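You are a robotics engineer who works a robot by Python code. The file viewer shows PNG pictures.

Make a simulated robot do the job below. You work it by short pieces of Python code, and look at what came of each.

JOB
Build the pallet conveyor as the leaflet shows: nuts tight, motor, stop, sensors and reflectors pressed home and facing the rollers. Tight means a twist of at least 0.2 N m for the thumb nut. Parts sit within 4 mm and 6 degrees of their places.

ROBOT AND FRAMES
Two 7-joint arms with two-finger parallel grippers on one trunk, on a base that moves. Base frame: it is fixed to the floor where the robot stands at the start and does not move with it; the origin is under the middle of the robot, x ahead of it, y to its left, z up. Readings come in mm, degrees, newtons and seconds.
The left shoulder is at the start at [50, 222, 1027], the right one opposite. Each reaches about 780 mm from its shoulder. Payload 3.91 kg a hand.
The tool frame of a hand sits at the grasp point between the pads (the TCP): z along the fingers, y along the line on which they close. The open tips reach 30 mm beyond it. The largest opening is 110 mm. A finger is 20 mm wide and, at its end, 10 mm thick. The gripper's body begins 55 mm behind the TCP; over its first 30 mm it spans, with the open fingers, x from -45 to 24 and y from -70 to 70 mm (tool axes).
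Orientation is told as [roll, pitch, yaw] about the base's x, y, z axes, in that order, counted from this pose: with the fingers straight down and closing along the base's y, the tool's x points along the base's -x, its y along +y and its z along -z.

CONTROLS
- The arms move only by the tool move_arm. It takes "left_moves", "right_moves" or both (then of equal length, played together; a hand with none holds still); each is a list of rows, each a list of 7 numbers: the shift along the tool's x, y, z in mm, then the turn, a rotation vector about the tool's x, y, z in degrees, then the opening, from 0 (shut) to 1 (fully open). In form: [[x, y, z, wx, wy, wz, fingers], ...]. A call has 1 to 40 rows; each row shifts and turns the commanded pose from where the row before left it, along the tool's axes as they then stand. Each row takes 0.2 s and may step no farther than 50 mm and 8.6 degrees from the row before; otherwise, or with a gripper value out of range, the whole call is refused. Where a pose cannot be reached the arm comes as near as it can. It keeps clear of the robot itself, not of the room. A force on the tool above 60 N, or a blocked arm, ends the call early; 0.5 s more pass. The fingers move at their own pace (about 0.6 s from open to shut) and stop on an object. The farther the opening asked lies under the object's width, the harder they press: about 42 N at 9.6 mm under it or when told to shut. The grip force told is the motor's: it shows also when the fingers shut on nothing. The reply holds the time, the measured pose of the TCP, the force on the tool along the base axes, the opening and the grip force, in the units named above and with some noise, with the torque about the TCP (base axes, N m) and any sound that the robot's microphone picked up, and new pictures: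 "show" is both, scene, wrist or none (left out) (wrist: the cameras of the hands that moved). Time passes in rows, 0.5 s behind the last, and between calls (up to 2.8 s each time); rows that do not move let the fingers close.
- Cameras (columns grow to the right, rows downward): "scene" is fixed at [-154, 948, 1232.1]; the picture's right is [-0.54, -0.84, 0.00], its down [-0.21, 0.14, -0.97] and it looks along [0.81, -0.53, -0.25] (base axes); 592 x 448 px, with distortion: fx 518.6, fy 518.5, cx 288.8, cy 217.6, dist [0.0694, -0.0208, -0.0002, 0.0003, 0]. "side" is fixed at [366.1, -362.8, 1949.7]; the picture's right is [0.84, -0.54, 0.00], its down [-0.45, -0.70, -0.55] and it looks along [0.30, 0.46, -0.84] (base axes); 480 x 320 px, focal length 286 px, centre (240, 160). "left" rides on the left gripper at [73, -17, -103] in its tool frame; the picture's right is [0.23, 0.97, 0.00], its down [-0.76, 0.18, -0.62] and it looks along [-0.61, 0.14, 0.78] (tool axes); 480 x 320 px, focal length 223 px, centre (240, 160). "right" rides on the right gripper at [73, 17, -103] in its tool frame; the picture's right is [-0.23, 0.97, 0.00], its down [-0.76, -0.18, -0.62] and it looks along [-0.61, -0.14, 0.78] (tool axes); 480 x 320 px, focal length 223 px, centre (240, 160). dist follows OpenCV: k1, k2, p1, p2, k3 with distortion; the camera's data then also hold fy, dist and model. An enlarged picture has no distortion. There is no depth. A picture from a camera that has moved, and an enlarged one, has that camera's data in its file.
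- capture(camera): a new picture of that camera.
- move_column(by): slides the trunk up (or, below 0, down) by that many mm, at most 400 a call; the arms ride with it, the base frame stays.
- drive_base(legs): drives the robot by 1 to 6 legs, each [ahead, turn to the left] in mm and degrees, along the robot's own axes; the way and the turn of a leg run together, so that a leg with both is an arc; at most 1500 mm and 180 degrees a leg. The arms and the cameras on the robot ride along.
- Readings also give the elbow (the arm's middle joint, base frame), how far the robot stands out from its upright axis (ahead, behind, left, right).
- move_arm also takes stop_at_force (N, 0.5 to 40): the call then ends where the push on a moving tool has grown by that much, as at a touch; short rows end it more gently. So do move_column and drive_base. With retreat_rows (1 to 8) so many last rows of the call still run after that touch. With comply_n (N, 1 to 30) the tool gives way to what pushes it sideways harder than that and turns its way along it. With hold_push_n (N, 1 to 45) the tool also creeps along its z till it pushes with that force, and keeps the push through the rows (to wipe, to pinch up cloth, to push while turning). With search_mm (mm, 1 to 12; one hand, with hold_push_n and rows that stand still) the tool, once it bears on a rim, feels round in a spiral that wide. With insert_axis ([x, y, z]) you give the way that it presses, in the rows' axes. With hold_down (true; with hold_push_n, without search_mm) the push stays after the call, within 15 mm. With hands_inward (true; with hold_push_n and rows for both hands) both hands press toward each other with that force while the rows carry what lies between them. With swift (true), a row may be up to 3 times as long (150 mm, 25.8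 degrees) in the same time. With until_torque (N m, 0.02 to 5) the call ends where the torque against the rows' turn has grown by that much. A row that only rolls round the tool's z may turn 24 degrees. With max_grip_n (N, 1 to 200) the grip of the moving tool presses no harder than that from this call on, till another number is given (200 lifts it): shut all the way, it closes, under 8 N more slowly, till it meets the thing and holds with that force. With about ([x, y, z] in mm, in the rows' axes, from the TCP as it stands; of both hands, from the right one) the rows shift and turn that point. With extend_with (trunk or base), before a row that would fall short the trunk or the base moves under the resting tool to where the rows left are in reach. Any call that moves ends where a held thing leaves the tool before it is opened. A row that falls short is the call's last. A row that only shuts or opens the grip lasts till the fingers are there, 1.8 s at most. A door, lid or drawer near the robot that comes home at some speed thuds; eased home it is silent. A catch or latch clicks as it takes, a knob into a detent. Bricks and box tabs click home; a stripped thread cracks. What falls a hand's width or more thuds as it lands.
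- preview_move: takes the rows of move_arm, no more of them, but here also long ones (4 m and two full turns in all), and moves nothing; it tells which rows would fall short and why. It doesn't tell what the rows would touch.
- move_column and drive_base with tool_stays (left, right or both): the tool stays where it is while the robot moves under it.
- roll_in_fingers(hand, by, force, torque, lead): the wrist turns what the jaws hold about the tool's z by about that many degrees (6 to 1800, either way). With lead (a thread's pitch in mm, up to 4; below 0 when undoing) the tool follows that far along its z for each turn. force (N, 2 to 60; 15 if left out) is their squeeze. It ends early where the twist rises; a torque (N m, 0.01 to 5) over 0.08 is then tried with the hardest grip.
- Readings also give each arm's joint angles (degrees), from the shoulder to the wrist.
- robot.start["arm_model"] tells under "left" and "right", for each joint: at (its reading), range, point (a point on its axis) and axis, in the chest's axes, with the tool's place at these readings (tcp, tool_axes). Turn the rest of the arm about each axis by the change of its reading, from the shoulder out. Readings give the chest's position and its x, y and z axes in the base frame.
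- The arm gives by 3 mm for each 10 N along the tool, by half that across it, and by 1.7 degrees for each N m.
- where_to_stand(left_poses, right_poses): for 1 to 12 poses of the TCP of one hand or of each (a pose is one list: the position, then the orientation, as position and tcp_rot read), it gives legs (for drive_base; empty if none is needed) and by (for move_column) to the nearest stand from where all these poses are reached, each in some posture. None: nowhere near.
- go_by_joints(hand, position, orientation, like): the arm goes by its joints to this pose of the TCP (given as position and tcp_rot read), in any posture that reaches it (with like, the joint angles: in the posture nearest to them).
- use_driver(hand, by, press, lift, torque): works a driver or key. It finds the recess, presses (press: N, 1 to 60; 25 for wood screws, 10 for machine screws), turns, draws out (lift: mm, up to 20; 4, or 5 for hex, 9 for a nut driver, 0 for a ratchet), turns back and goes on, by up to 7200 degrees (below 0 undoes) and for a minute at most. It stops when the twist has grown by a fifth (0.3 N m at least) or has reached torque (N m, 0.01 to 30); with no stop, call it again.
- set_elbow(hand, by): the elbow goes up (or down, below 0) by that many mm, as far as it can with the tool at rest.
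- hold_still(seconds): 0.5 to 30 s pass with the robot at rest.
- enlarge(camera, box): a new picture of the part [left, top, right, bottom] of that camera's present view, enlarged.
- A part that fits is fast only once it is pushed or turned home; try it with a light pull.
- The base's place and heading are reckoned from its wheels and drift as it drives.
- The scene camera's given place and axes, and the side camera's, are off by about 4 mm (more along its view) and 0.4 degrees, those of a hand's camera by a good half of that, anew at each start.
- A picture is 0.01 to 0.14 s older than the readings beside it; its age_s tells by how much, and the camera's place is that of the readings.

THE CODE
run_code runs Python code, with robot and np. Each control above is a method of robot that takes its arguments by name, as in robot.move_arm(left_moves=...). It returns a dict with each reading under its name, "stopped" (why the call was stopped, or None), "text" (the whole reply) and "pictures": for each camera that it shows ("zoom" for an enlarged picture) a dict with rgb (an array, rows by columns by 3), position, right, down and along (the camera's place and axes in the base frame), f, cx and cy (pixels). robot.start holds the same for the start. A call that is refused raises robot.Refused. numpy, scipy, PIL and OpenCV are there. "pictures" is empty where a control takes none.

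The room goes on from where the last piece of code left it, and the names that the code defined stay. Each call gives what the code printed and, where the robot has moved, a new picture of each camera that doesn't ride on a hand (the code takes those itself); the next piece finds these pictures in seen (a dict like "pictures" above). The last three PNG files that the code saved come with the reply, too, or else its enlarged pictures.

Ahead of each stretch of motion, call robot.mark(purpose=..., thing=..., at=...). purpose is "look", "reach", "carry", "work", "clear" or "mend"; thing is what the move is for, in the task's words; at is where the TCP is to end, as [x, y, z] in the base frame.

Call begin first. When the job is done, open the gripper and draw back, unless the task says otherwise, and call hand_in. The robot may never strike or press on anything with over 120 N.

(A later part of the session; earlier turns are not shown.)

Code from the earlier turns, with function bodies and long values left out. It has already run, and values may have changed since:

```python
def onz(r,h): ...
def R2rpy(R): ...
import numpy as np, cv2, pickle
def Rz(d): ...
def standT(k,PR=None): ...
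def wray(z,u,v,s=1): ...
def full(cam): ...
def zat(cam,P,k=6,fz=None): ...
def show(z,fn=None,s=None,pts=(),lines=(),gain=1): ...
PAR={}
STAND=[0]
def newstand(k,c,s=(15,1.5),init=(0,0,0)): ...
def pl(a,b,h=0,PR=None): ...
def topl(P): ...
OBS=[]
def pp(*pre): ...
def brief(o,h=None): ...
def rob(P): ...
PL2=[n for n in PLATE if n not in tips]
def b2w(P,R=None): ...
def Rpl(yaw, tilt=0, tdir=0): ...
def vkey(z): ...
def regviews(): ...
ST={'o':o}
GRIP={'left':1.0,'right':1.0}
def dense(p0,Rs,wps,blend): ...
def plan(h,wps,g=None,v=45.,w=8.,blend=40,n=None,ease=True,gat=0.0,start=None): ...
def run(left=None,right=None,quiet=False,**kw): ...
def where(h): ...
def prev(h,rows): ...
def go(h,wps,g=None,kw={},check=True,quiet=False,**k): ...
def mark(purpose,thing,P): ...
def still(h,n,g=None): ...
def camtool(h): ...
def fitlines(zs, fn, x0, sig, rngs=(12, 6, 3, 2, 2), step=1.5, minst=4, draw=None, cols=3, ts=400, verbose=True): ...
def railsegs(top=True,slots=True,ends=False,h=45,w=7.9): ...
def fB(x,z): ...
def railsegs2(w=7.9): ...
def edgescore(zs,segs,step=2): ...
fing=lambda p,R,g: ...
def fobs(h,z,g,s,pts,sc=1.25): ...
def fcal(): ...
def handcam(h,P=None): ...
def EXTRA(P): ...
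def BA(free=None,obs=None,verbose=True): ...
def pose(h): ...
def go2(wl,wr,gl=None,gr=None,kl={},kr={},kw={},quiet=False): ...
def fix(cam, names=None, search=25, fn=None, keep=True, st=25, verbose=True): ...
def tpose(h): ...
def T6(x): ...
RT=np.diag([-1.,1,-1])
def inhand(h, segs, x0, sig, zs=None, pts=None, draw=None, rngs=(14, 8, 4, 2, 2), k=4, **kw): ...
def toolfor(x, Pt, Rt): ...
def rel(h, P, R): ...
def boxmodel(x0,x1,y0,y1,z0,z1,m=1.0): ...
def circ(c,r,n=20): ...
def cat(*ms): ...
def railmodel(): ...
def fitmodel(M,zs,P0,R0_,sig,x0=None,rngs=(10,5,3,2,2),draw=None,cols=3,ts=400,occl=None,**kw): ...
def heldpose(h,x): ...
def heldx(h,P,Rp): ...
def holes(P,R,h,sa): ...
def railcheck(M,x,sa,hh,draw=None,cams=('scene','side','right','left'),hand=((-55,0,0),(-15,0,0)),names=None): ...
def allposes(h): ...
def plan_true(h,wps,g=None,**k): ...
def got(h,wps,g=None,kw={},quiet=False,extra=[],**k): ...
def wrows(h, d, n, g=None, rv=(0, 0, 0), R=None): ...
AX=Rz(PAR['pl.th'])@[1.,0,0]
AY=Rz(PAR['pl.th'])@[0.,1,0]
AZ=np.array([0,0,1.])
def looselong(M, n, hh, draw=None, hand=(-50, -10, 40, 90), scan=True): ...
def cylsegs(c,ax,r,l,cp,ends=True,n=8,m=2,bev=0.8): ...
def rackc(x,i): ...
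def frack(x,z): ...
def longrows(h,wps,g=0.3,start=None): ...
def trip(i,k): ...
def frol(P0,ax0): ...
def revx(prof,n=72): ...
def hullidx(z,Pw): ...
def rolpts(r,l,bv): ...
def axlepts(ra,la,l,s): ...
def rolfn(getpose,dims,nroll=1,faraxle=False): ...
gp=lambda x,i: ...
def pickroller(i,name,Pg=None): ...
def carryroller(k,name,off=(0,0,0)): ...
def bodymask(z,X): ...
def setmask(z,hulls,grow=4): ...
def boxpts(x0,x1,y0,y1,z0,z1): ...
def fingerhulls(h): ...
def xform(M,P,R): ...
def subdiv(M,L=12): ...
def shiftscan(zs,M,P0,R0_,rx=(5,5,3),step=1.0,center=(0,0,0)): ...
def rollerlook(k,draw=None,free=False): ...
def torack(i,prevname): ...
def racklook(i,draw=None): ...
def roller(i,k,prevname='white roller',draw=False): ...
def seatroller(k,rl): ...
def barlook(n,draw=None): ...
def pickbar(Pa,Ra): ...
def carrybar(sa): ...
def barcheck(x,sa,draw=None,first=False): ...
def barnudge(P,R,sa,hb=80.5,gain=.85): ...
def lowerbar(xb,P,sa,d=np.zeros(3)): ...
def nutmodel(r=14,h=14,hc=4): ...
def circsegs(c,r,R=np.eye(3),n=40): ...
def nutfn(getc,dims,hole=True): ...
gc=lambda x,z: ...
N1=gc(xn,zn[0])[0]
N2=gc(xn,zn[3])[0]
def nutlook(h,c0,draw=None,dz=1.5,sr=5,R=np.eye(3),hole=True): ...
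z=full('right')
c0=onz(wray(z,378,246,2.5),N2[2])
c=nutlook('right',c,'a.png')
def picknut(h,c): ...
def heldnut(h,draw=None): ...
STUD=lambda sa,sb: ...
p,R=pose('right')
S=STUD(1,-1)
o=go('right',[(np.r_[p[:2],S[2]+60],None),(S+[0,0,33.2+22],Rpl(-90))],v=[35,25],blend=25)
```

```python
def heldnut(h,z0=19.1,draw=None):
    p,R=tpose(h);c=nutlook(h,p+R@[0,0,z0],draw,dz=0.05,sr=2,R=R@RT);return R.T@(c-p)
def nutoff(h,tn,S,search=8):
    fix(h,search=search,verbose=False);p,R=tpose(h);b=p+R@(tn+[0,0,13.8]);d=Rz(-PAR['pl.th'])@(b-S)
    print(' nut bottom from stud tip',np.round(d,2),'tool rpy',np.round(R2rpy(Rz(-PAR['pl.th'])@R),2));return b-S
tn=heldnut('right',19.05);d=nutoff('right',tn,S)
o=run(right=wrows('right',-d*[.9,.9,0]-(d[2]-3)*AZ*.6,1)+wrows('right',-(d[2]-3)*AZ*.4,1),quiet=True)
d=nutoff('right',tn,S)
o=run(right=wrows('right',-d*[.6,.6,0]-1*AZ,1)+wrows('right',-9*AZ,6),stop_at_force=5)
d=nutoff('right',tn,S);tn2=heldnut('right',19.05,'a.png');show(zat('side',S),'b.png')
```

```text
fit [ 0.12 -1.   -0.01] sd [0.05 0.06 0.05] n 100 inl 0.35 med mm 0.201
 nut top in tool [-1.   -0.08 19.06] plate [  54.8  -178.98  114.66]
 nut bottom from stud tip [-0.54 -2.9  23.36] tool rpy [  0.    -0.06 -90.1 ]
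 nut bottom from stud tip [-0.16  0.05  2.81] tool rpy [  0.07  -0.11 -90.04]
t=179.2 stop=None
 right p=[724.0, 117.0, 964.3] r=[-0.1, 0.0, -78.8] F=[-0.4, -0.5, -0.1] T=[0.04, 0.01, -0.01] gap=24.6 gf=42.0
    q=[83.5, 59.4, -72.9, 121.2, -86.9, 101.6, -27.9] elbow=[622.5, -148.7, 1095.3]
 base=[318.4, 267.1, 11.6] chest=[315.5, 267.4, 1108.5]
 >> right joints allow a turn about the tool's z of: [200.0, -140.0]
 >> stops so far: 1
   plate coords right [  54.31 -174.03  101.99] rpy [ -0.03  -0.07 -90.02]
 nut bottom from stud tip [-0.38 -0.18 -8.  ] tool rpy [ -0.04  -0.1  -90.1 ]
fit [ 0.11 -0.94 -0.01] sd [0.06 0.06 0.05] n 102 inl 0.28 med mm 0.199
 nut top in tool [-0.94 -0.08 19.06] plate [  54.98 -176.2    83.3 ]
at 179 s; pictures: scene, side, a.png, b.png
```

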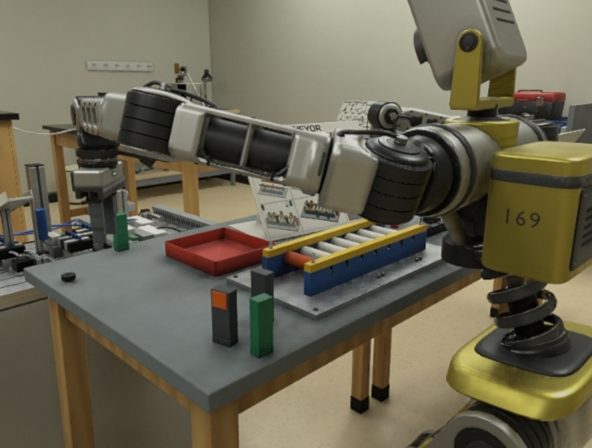

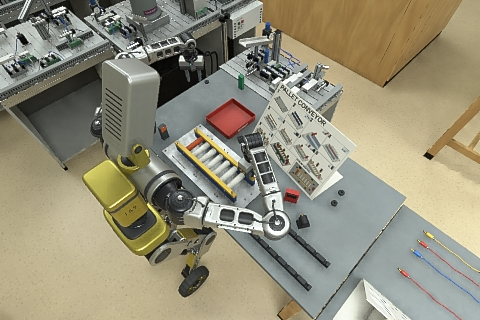

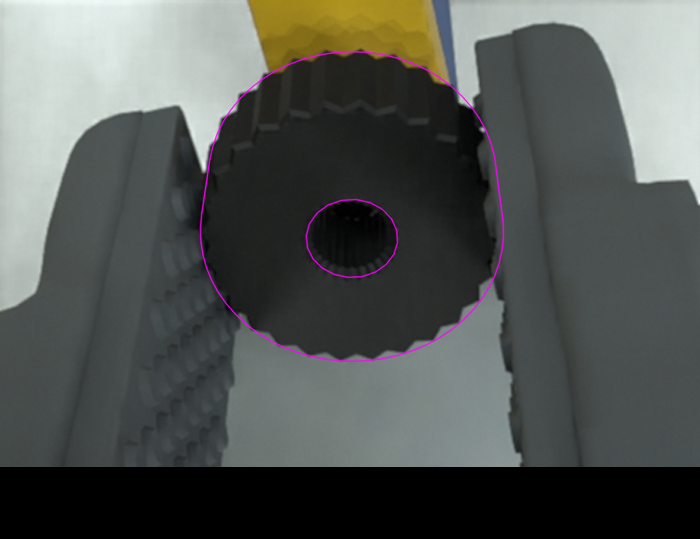

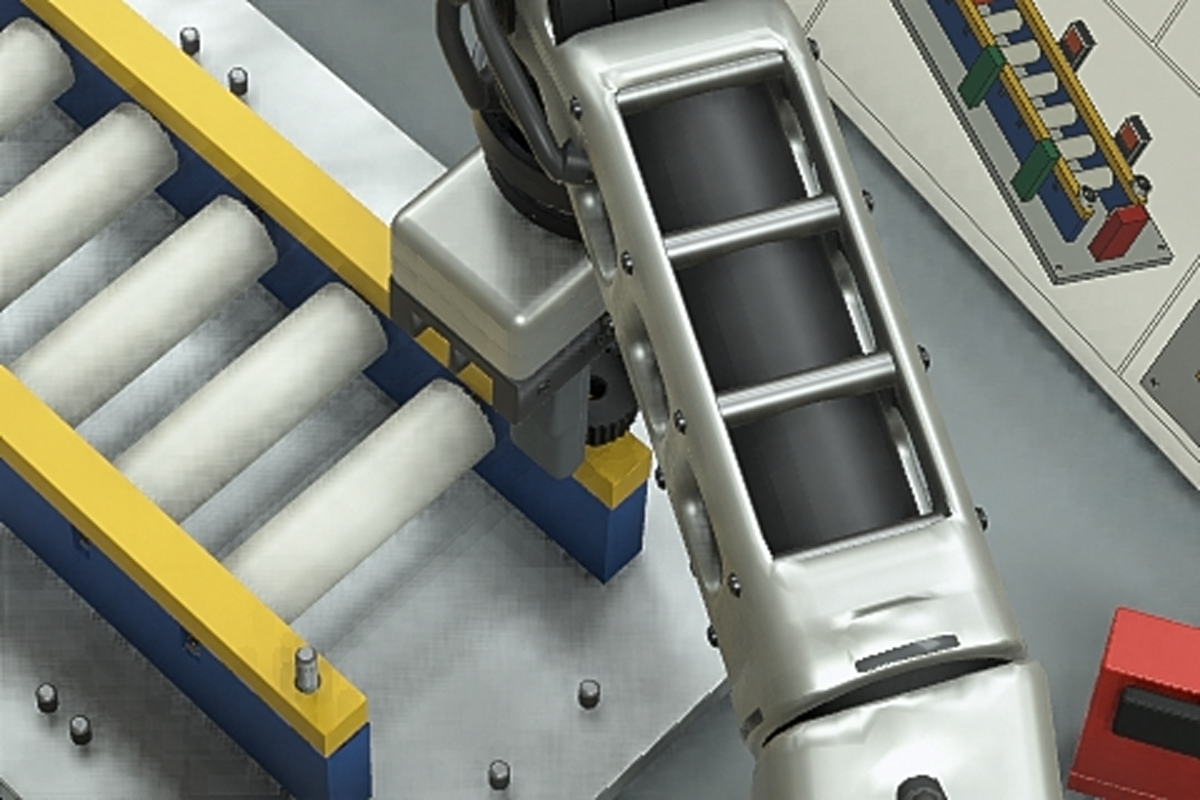

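```python
o=run(right=wrows('right',0.2*AX-11*AZ,11),stop_at_force=4)
d=nutoff('right',tn,S);tn2=heldnut('right',19.05,'a.png')
```

```text
t=181.7 stop=stopped in row 10 (right hand): the force on the tool changed by as much as was asked; the commanded pose now lies on the row's line, as far along as the tool got
 right p=[723.8, 116.4, 956.2] r=[-0.1, -0.3, -79.0] F=[-1.8, -3.1, 0.6] T=[-0.01, 0.01, 0.02] gap=24.6 gf=41.1
    q=[82.6, 59.3, -73.5, 121.1, -88.0, 101.0, -28.0] elbow=[623.6, -149.6, 1089.5]
 base=[318.4, 267.1, 11.6] chest=[315.3, 267.2, 1108.5]
 >> right joints allow a turn about the tool's z of: [200.0, -140.0]
 >> stops so far: 1
 >> stopped in row 10 (right hand): the force on the tool changed by as much as was asked; the commanded pose now lies on the row's line, as far along as the tool got
   plate coords right [  55.85 -173.93   97.1 ] rpy [ -0.2   -0.27 -90.08]
 nut bottom from stud tip [ -0.04  -0.78 -15.38] tool rpy [ -0.16  -0.29 -90.13]
fit [ 0.11 -0.94 -0.01] sd [0.06 0.06 0.05] n 105 inl 0.28 med mm 0.221
 nut top in tool [-0.95 -0.08 19.06] plate [  55.35 -176.76   75.92]
at 182 s; pictures: scene, side, a.png
```

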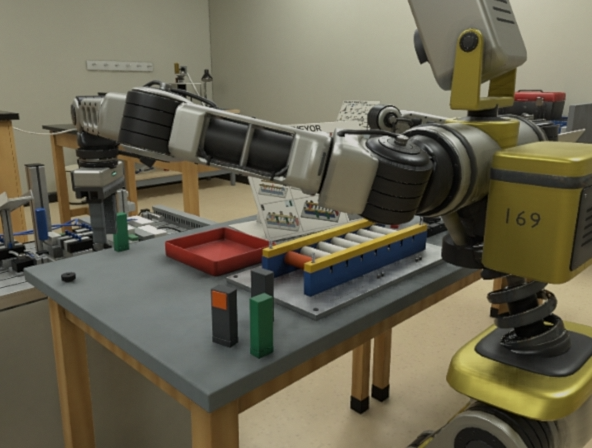

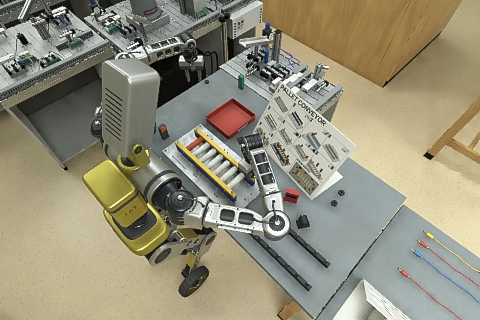

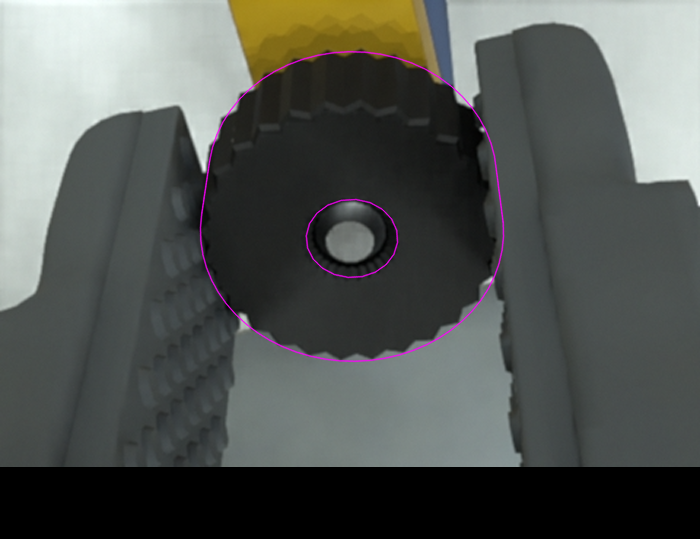

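```python
mark('work','thumb nut',S+[0,0,14])
o=robot.roll_in_fingers(hand='right',by=720,force=15,torque=0.35,lead=1.0);ST['o']=o;brief(o,'right');GRIP['right']=o['right_finger_gap']/110
fix('right',search=12,verbose=False);allposes('right');show(zat('side',S),'b.png');show(zat('right',S,4),'a.png',pts=[S])
```

```text
t=218.6 stop=None
 right p=[724.0, 116.3, 955.1] r=[0.2, 0.0, 101.3] F=[-0.12, -0.26, 0.22] T=[0.04, 0.02, 0.01] gap=39.4 gf=0.1
    q=[64.5, 54.5, -51.9, 121.2, -94.1, 111.8, 151.4] elbow=[627.4, -132.7, 1039.5]
 base=[318.4, 267.1, 11.6] chest=[315.0, 267.9, 1106.6]
 >> stops so far: 1
 >> fingers rolled: 720.0
 >> strokes: 5
tcp  [  55.35 -174.29   94.59] [ 0.2   0.   90.19]
cam  [  55.99 -173.68   92.09] [ 0.07 -0.02 90.14]
true [  55.3  -176.18   92.72] [ 0.08 -0.03 90.11]
at 219 s; pictures: scene, side, b.png, a.png
```

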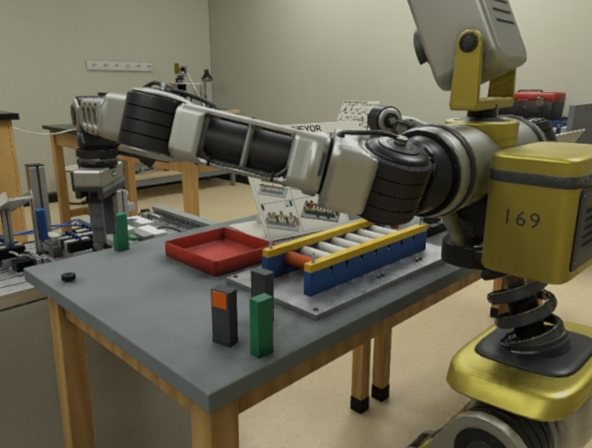

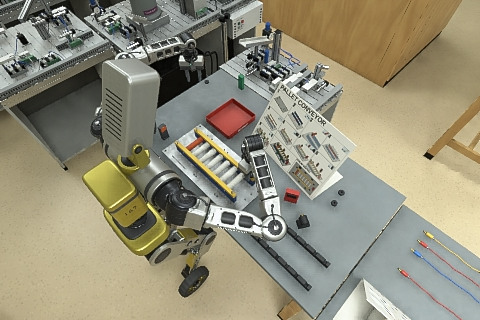

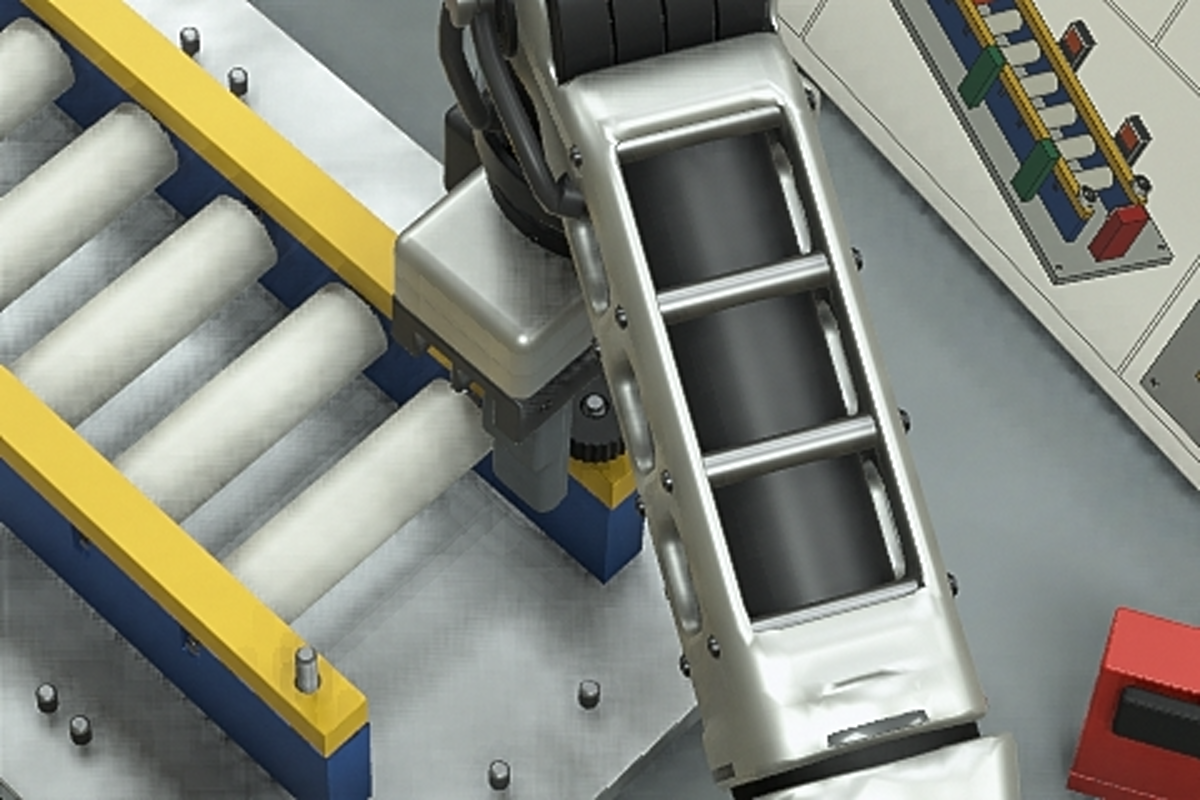

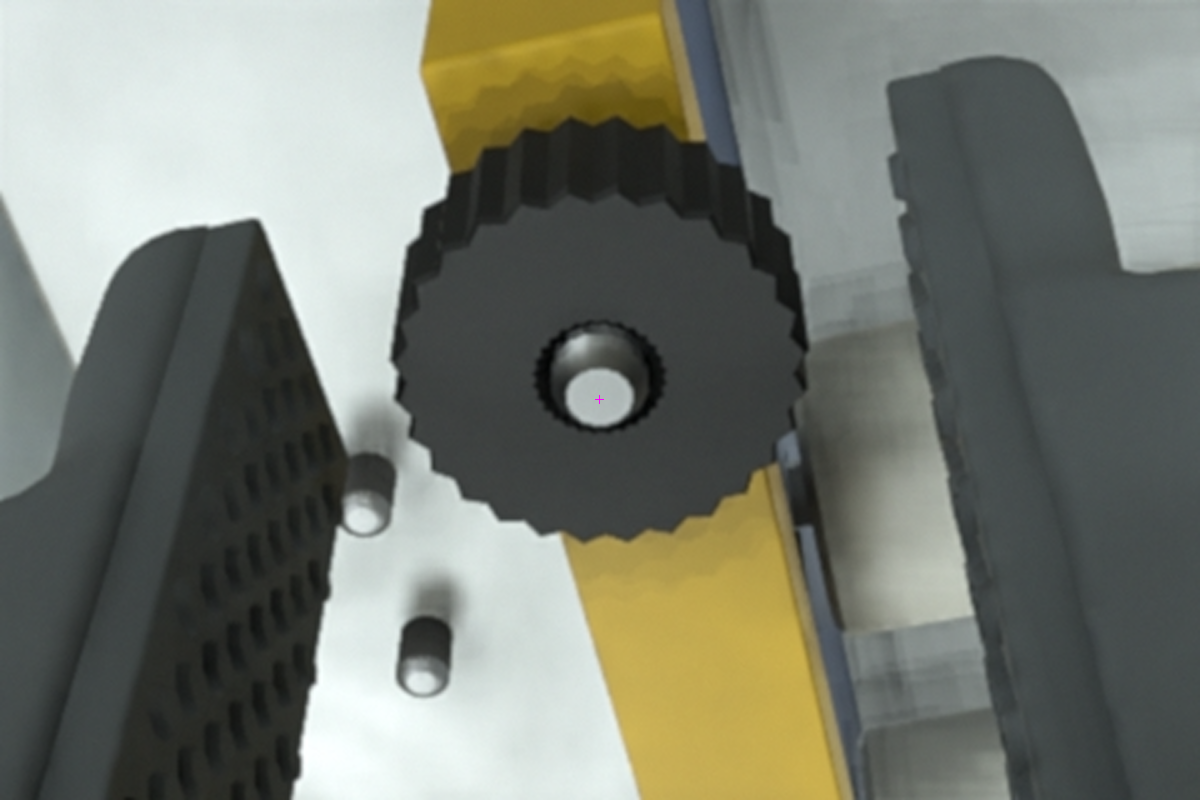

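```python
def nutheight(zs,S,h0=74,draw=None,lat=.15):
    c0=S+[0,0,h0-77.5];gc=lambda x,z:(c0+x[:3],np.eye(3))
    x=fitlines(zs,nutfn(gc,lambda x:[12.8,13.8,4.6,3.95]),[0,0,0],[lat,lat,3],rngs=(12,8,5,4,3),step=.5,draw=draw,cols=2,ts=600);print(' nut top h=%.2f (seated 72.3)'%(h0+x[2]));return h0+x[2]
nutheight([setmask(zat('right',S,5),fingerhulls('right'),3)],S,draw='a.png',lat=.05)
```

```text
fit [ 0.01 -0.01  0.71] sd [0.03 0.05 0.1 ] n 195 inl 0.38 med mm 0.170
 nut top h=74.71 (seated 72.3)
at 219 s; pictures: a.png
```

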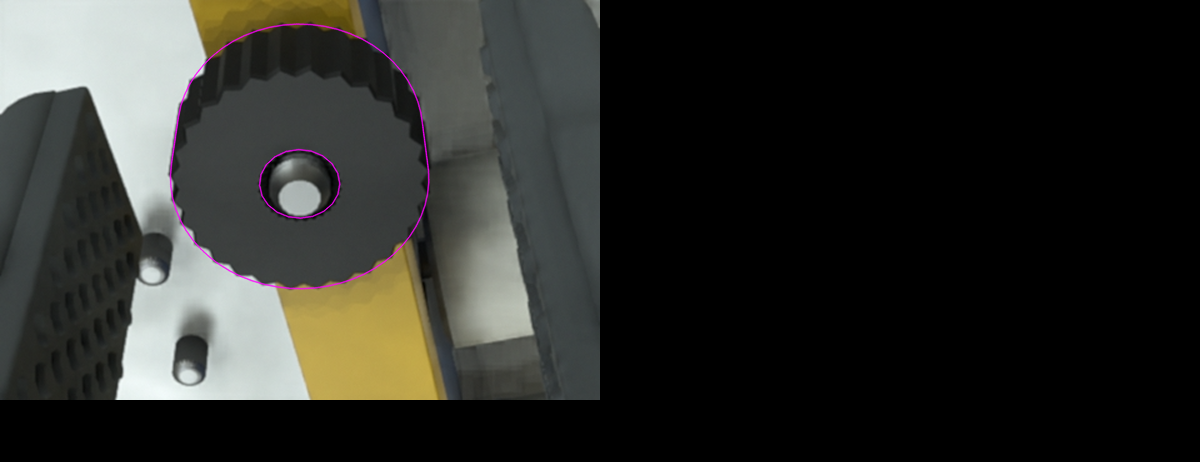

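```python
o=run(right=wrows('right',1.5*AZ,1),quiet=True)
o=robot.roll_in_fingers(hand='right',by=1260,force=15,torque=0.35,lead=1.0);ST['o']=o;brief(o,'right');GRIP['right']=o['right_finger_gap']/110
fix('right',search=12,verbose=False);allposes('right');nutheight([setmask(zat('right',S,5),fingerhulls('right'),3)],S,draw='a.png',lat=.05)
```

```text
t=293.9 stop=it turns too hard, or the strokes slip, at about 0.34 N m
 right p=[724.6, 116.1, 953.6] r=[-0.5, 0.4, -124.5] F=[-0.07, 0.16, 0.12] T=[0.01, -0.04, -0.01] gap=39.5 gf=0.2
    q=[63.5, 54.6, -50.7, 121.2, -94.2, 111.6, 16.6] elbow=[623.8, -136.0, 1037.8]
 base=[318.4, 267.1, 11.6] chest=[314.9, 267.9, 1106.8]
 >> stops so far: 1
 >> fingers rolled: 725.0
 >> strokes: 8
 >> stopped: it turns too hard, or the strokes slip, at about 0.34 N m
tcp  [  55.9  -174.6    93.09] [  -0.5     0.4  -135.61]
cam  [  56.31 -174.38   92.74] [  -0.51    0.48 -135.51]
true [  55.99 -175.8    92.44] [  -0.5    0.4 -135.6]
fit [-0.01  0.02 -1.51] sd [0.04 0.04 0.11] n 190 inl 0.34 med mm 0.195
 nut top h=72.49 (seated 72.3)
at 294 s; pictures: scene, side, a.png
```

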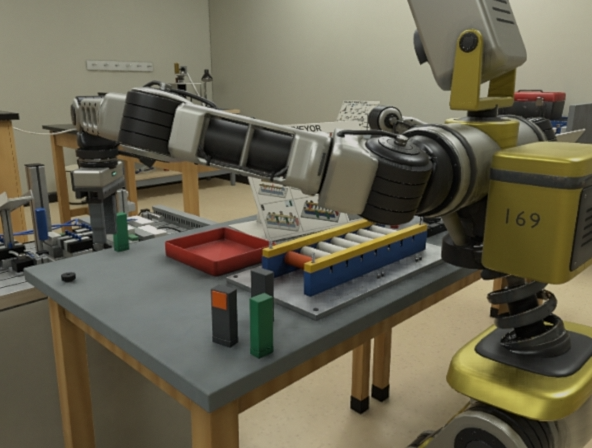

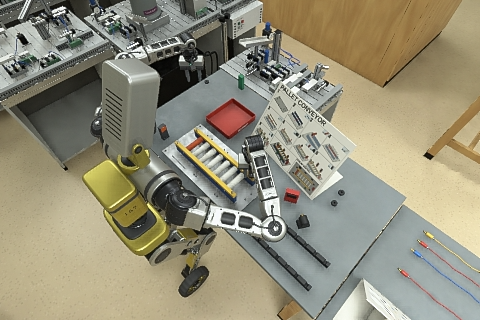

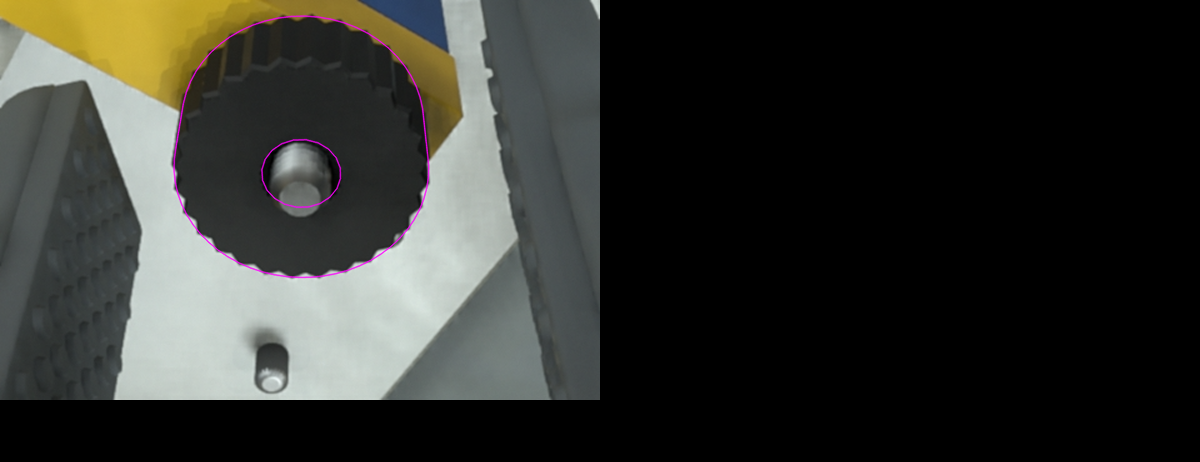

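```python
p,R=pose('right');mark('clear','thumb nut',pl(30,-330,160))
o=go('right',[(p+[0,0,45],None),(pl(30,-330,155),Rpl(180))],g=0.38,v=[30,45],blend=22,gat=1)
def drive(legs,stays=None):
    k=STAND[0];kw=dict(tool_stays=stays) if stays else {}
    o=robot.drive_base(legs=legs,**kw);ST['o']=o;brief(o)
    b=o['robot x, y, heading'];Rs,ts=standT(k);c=np.array([b[0],b[1],0]);d=Rs@c+ts-c
    newstand(k+1,b[:2],s=(8,1),init=(d[0],d[1],PAR['S%d.th'%k]));print('axis',np.round(topl(b2w(c))[:2]),'rel %.1f'%(b[2]+PAR['S%d.th'%k]-PAR['pl.th']));where('left');where('right');return o
mark('reach','thumb nut',N1+[0,0,19.3])
o=drive([[0,-24]],'left')
show(full('left'),'a.png',pts=[N1])
```

```text
t=296.1 stop=None
 right p=[729.8, -42.5, 1015.6] r=[0.0, -0.2, -168.9] F=[-0.4, -0.2, -0.1] T=[0.01, -0.04, -0.05] gap=41.6 gf=0.1
    q=[75.7, 83.1, -55.8, 114.9, -82.8, 109.0, 33.0] elbow=[520.6, -217.3, 1109.6]
 base=[318.5, 267.1, 11.6] chest=[314.1, 266.7, 1112.3]
 >> right joints allow a turn about the tool's z of: [140.0, -200.0]
 >> stops so far: 1
   plate coords right [  29.38 -330.02  152.87] rpy [ -0.03  -0.21 179.93]
t=300.3 stop=None
 left p=[795.8, 721.9, 979.9] r=[0.0, -0.1, 55.6] F=[0.6, 0.3, -0.4] T=[0.03, 0.0, 0.04] gap=46.2 gf=0.2
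    q=[120.3, 86.6, -111.0, 84.4, -89.2, 99.2, -114.1] elbow=[514.5, 752.4, 1123.7]
 right p=[564.1, -185.6, 1016.8] r=[0.1, -0.1, 166.7] F=[0.1, -0.1, 0.1] T=[0.05, -0.02, -0.01] gap=41.6 gf=0.0
    q=[75.3, 83.1, -55.3, 114.9, -82.8, 109.1, 33.1] elbow=[300.4, -257.8, 1109.9]
 base=[317.4, 270.2, -12.7] chest=[314.0, 266.7, 1112.3]
 >> stops so far: 1
axis [-314.   55.] rel -23.8
   plate coords left [243.74 407.23 120.33] rpy [-0.01 -0.11 44.34]
   plate coords right [-159.49 -439.73  155.66] rpy [  0.03  -0.21 155.53]
at 300 s; pictures: scene, side, a.png
```

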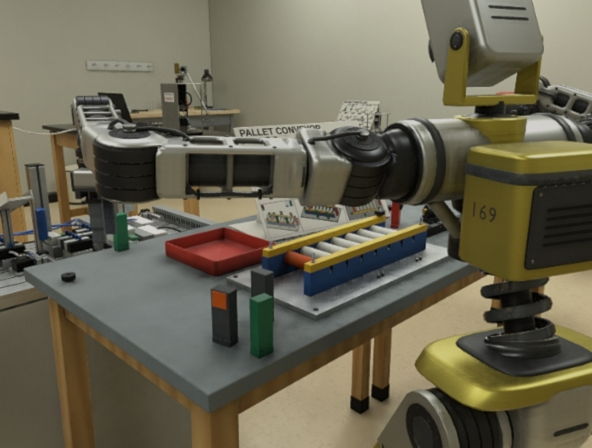

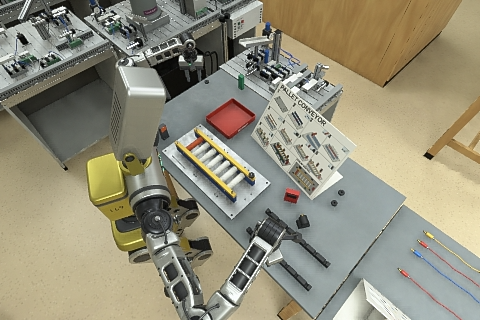

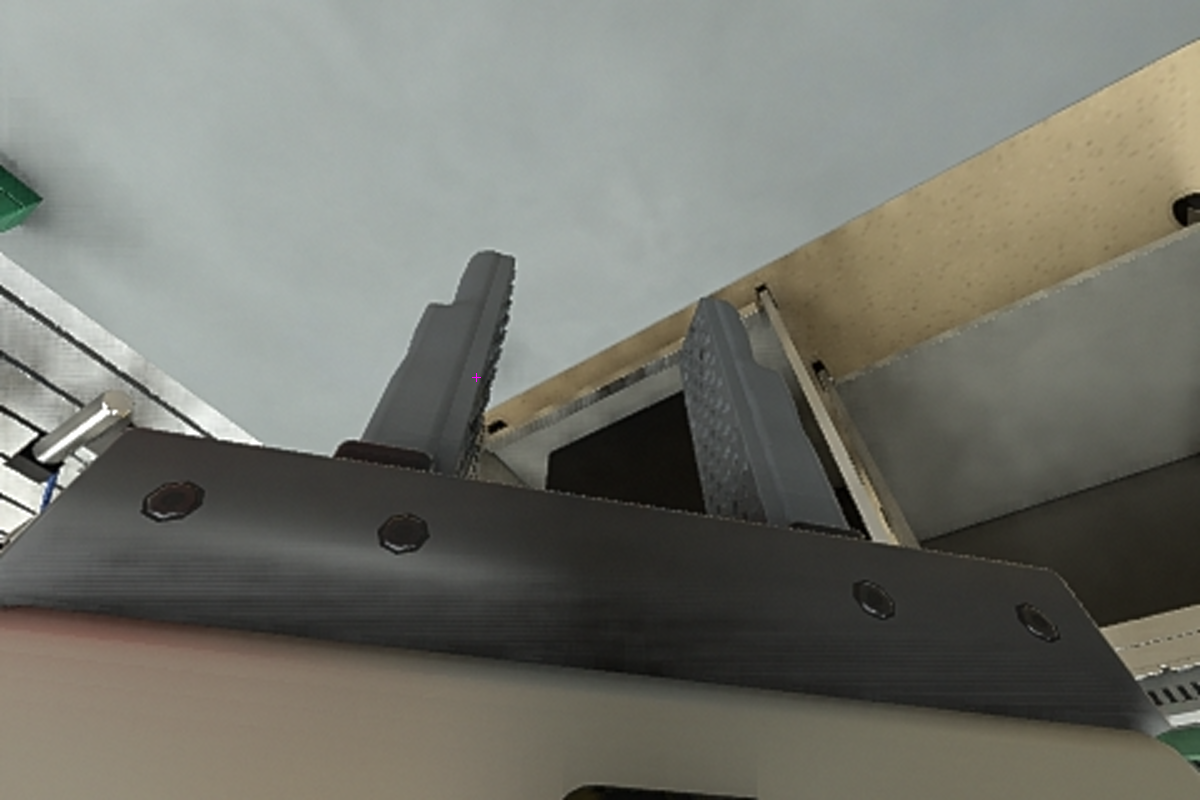

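```python
p,R=pose('left')
print(robot.preview_move(left_moves=longrows('left',[(N1+[0,0,45],Rpl(45)),(N1+[0,0,19]+6*AX,None),(N1+[0,0,90]-20*AX,None)]))['text'])
o=go('left',[(N1+[0,0,70]-8*AX,Rpl(45)),(N1+[0,0,45],None)],g=0.38,v=[40,16],blend=20)
show(full('left'),'b.png',pts=[N1])
c=nutlook('left',N1,'a.png',sr=10)
```

```text
every row is in reach
t=301.8 stop=None
 left p=[883.3, 782.5, 906.1] r=[0.0, 0.1, 56.1] F=[-0.1, -0.6, 0.1] T=[0.0, -0.02, 0.02] gap=41.7 gf=0.0
    q=[100.1, 64.8, -113.3, 40.1, -76.3, 84.3, -137.4] elbow=[607.1, 699.4, 1122.5]
 base=[317.4, 270.2, -12.7] chest=[315.4, 267.3, 1105.8]
 >> left joints allow a turn about the tool's z of: [30.0, -310.0]
 >> stops so far: 1
   plate coords left [340.59 448.84  46.4 ] rpy [ 0.05 -0.07 44.95]
fit [ 3.22 -6.97 -0.08] sd [0.07 0.13 0.31] n 190 inl 0.43 med mm 0.158
 nut top in tool [ 4.1  -8.06 44.55] plate [343.39 440.31   1.84]
at 302 s; pictures: scene, side, b.png, a.png
```

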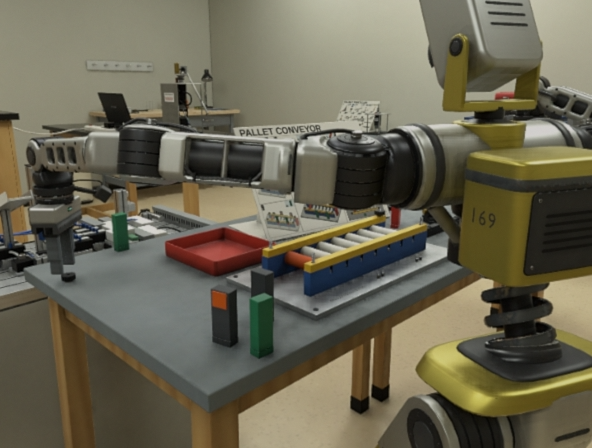

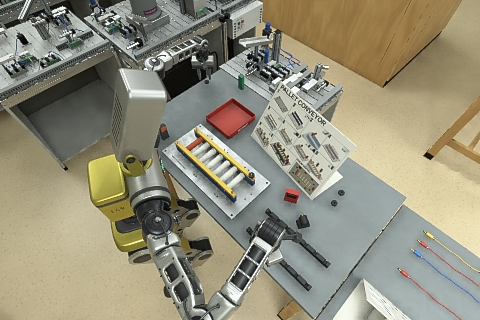

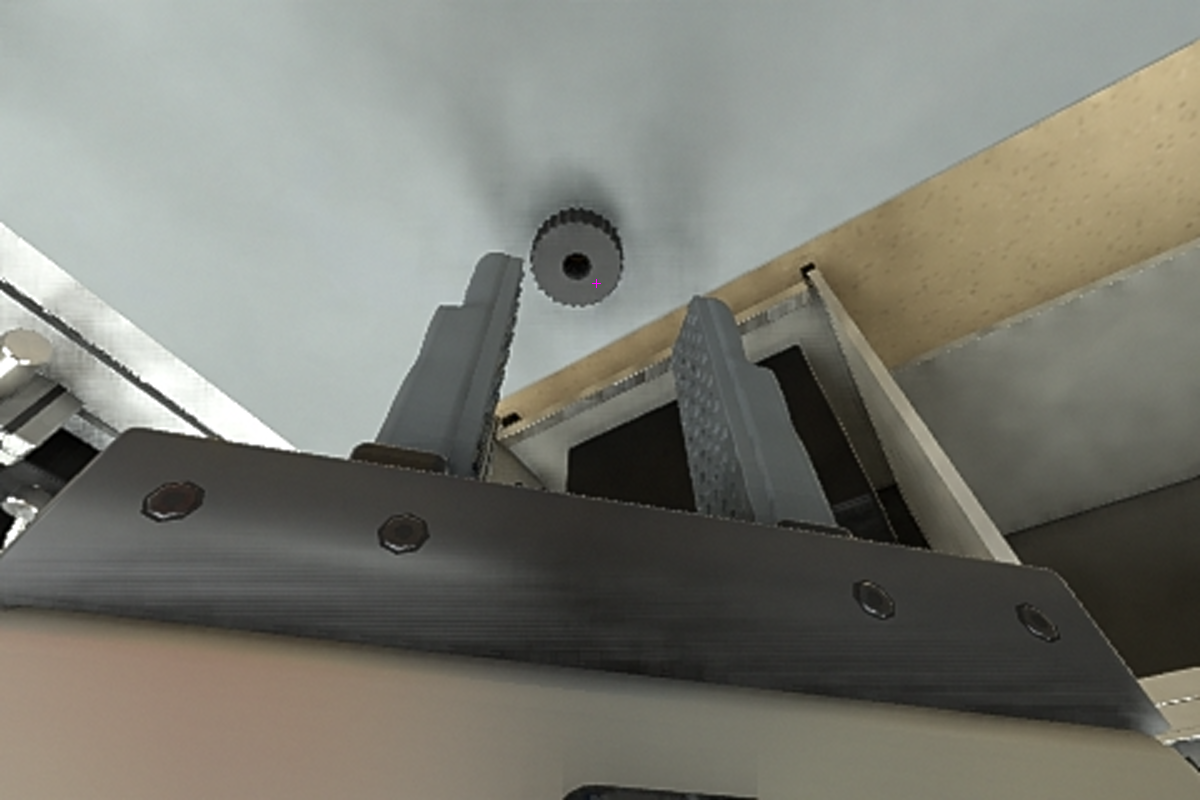

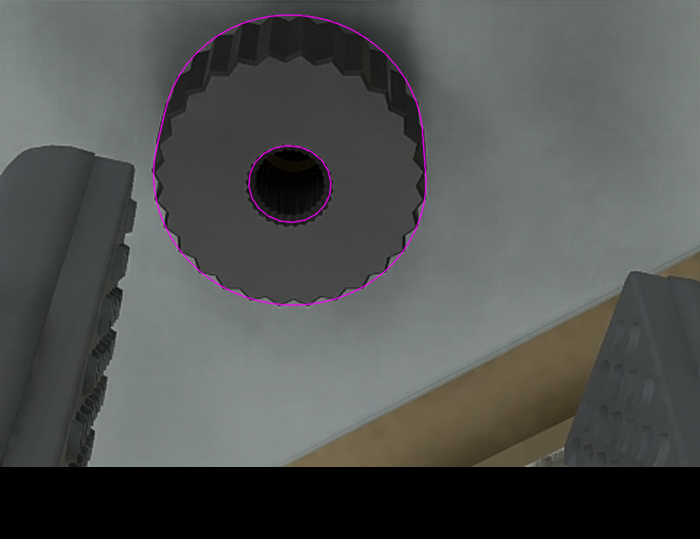

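```python
mark('reach','thumb nut',c+[0,0,19.3]);picknut('left',c)
p,R=pose('left');S=STUD(-1,-1);mark('carry','thumb nut',S+[0,0,18])
o=go('left',[(np.r_[p[:2],S[2]+60]-25*AX,None),(pl(60,60,150),Rpl(15)),(S+[0,0,72]+15*AY,Rpl(0)),(S+[0,0,33.2+20],None)],v=[35,48,45,16],blend=[40,100,15])
def standfix(h,search=30,fn=None):
    # put the gross error into the stand, then fix the view
    S_='S%d'%STAND[0];n0=len(OBS);v=fix(h,search=search,fn=fn,verbose=False);BA([S_+'.',v+'.'],OBS[n0:] ,verbose=True);pp(S_,v+'.');print([o_['n'] for o_ in OBS[n0:]])
standfix('left',40,'b.png');tn=heldnut('left',19.3,'a.png');d=nutoff('left',tn,S);show(full('left'),'c.png',pts=[S])
```

```text
fit [ 0.69 -0.14  0.33] sd [0.05 0.12 0.22] n 188 inl 0.53 med mm 0.109
 nut top in tool [-0.94  0.14 18.8 ] plate [344.04 440.03   2.17]
 grip 24.2 [0.0, -0.3, -0.4]
t=308.0 stop=None
 left p=[615.7, 92.3, 991.8] r=[-0.1, -0.2, 11.2] F=[-0.1, -0.9, -0.7] T=[-0.01, -0.02, 0.01] gap=24.2 gf=41.9
    q=[114.0, -4.1, -98.2, 91.5, -66.2, 80.3, -64.2] elbow=[670.5, 376.0, 1223.1]
 base=[317.4, 270.1, -12.7] chest=[315.3, 267.3, 1105.6]
 >> left joints allow a turn about the tool's z of: [110.0, -240.0]
 >> stops so far: 1
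   plate coords left [ -55.2  -177.12  129.56] rpy [-0.05 -0.3   0.06]
view (71, 'left') n 5 med mm 0.02 worst r1b 0.04
S3.x=5.79(1.64) S3.y=-2.27(1.62) S3.z=-0.03(0.29) S3.th=1.02(0.15)
V48.tx=-0.02(1.47) V48.rx=0.02(0.14) V48.ty=-0.48(1.18) V48.ry=0.05(0.10) V48.tz=0.55(0.98) V48.rz=0.02(0.12)
['r1a', 'r2a', 'r1b', 'r2b', 'stb']
fit [ 0.21  0.12 -0.  ] sd [0.05 0.06 0.05] n 115 inl 0.40 med mm 0.178
 nut top in tool [-0.23  0.07 19.3 ] plate [ -54.17 -176.12  109.47]
 nut bottom from stud tip [ 1.24 -0.02 18.17] tool rpy [-0.01 -0.26  0.47]
at 308 s; pictures: scene, side, b.png, a.png, c.png
```

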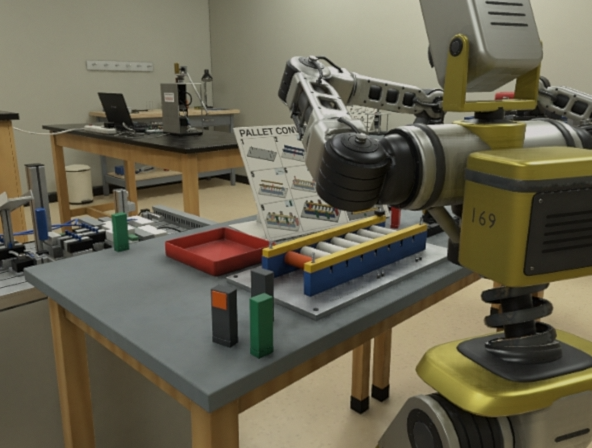

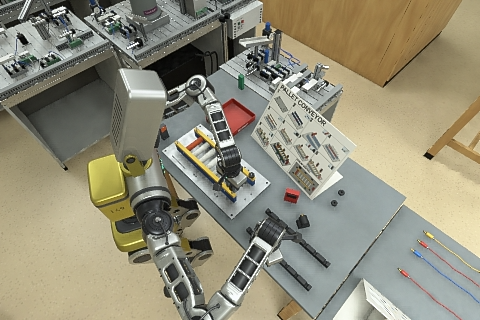

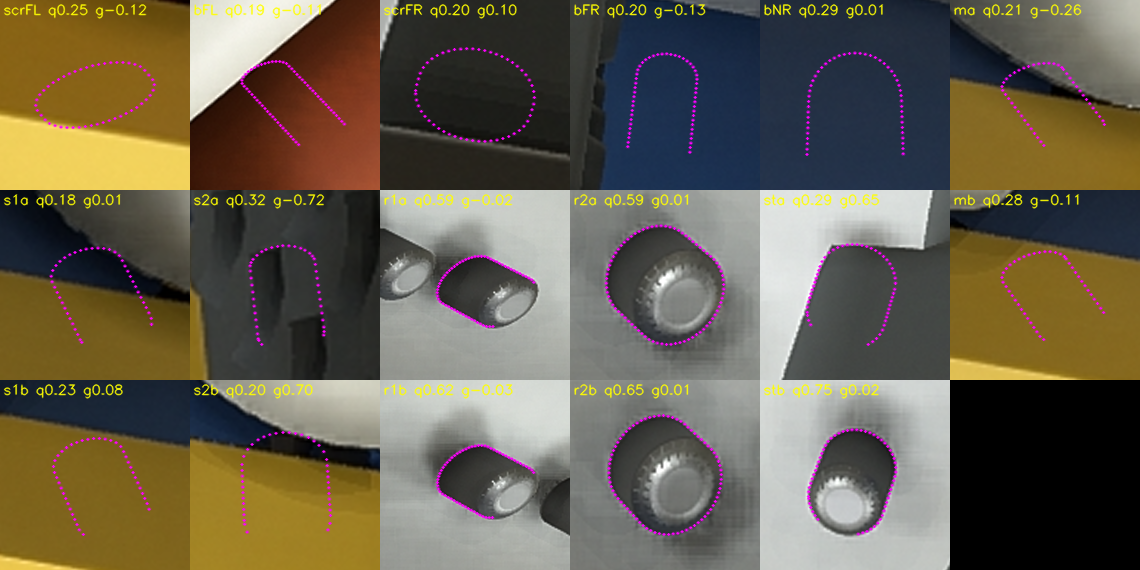

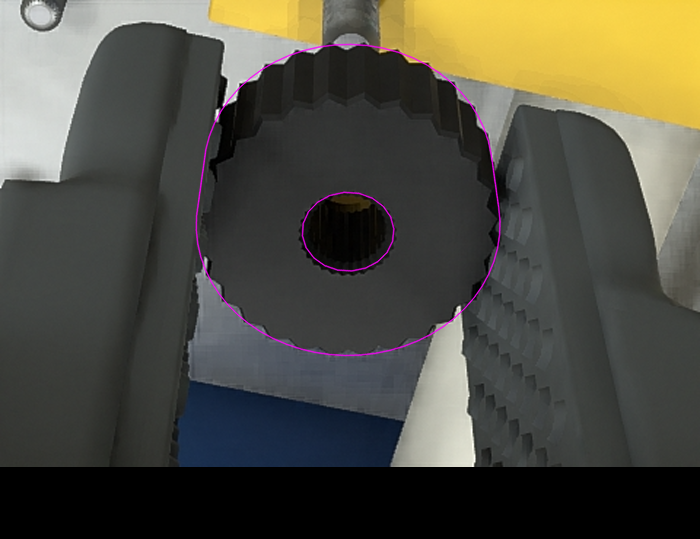

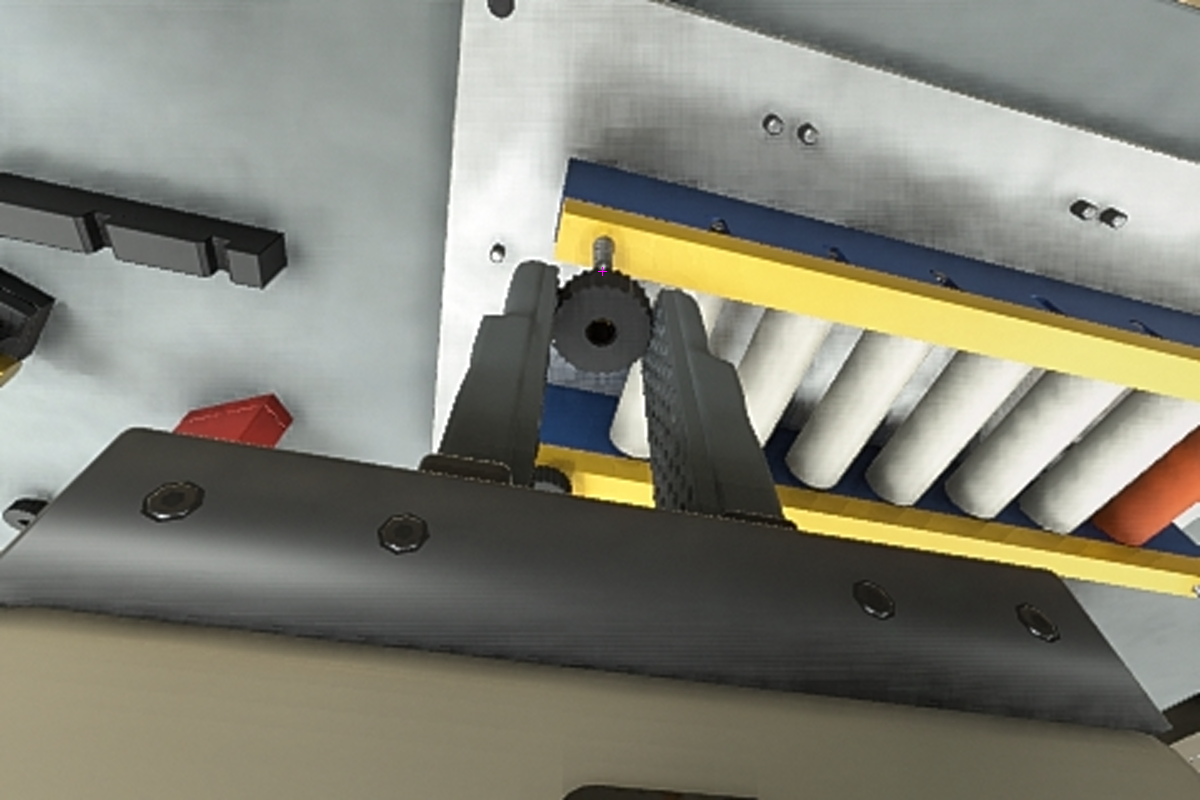

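```python
PL3=[n for n in PL2 if not n.startswith('b')];PL2_all=PL2;PL2=PL3
def setnut(h,tn,S,d):
    o=run(**{h:wrows(h,-d*[.9,.9,0]-(d[2]-3)*AZ*.6,1)+wrows(h,-(d[2]-3)*AZ*.4,1)},quiet=True)
    d=nutoff(h,tn,S)
    if np.linalg.norm(d[:2])>1.3:
        o=run(**{h:wrows(h,-d*[.7,.7,0],1)},quiet=True);d=nutoff(h,tn,S)
    o=run(**{h:wrows(h,-d*[.6,.6,0]-1.5*AZ,1)+wrows(h,-(d[2]-1.5+10)*AZ,5)+wrows(h,-7.5*AZ,6)},stop_at_force=5,quiet=True);print(o['stopped'],o[h+'_ft_force'])
    d=nutoff(h,tn,S);t2=heldnut(h,tn[2],'a.png');return d,t2
d,t2=setnut('left',tn,S,d)
```

```text
nut bottom from stud tip [ 0.69 -0.77  3.28] tool rpy [-0.07 -0.14  0.49]
stopped in row 12 (left hand): the force on the tool changed by as much as was asked; the commanded pose now lies on the row's line, as far along as the tool got [0.4, -0.6, 1.3]
 nut bottom from stud tip [  0.56   0.1  -15.56] tool rpy [-0.08 -0.19  0.53]
fit [ 0.14  0.13 -0.  ] sd [0.05 0.06 0.05] n 114 inl 0.35 med mm 0.222
 nut top in tool [-0.16  0.1  19.31] plate [ -54.89 -175.95   75.73]
at 312 s; pictures: scene, side, a.png
```

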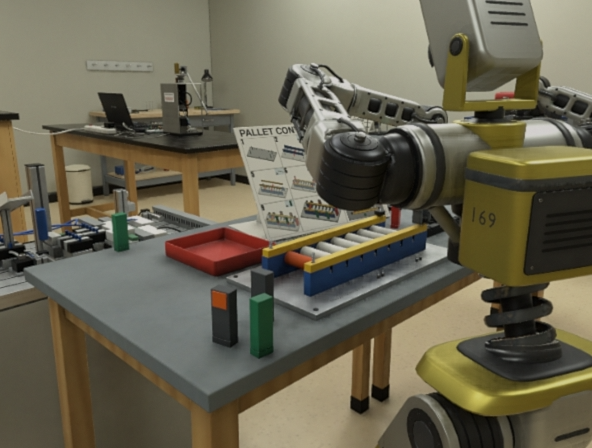

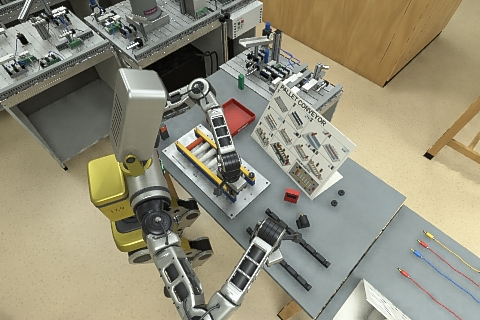

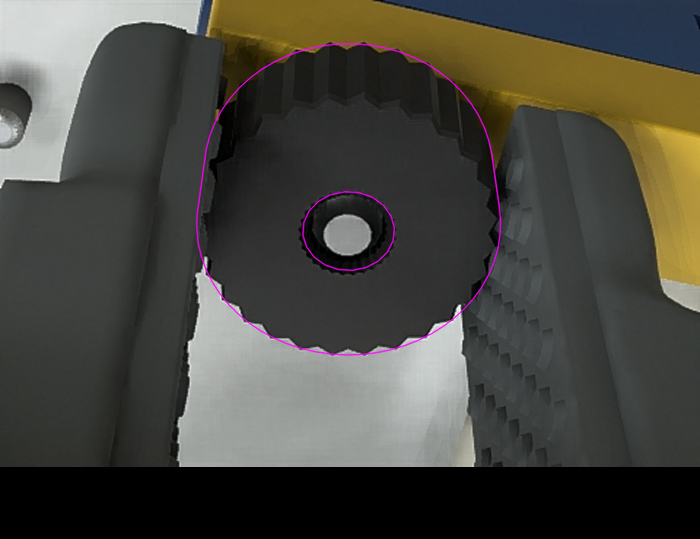

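```python
def tighten(h,S,by=1800):
    mark('work','thumb nut',S+[0,0,14])
    o=robot.roll_in_fingers(hand=h,by=by,force=15,torque=0.35,lead=0.9);ST['o']=o;brief(o,h);GRIP[h]=o[h+'_finger_gap']/110
    fix(h,search=12,verbose=False);allposes(h);return nutheight([setmask(zat(h,S,5),fingerhulls(h),3)],S,draw='a.png',lat=.05,h0=73)
tighten('left',S)
```

```text
t=379.1 stop=None
 left p=[615.7, 91.5, 953.9] r=[-0.7, -0.3, -79.4] F=[0.04, -0.31, -0.19] T=[0.01, 0.04, -0.01] gap=38.7 gf=0.0
    q=[93.8, -3.3, -86.2, 92.9, -85.6, 92.7, -150.2] elbow=[691.9, 372.0, 1126.4]
 base=[317.4, 270.2, -12.7] chest=[316.6, 267.8, 1105.1]
 >> stops so far: 1
 >> fingers rolled: 1170.0
 >> strokes: 8
tcp  [ -54.89 -176.89   93.46] [ -0.7   -0.3  -90.11]
cam  [ -54.9  -176.96   92.81] [ -0.7   -0.35 -90.12]
true [ -55.35 -176.41   92.29] [ -0.72  -0.32 -90.12]
fit [-0.07 -0.02  0.37] sd [0.03 0.04 0.1 ] n 176 inl 0.41 med mm 0.162
 nut top h=73.37 (seated 72.3)
at 379 s; pictures: scene, side, a.png
```

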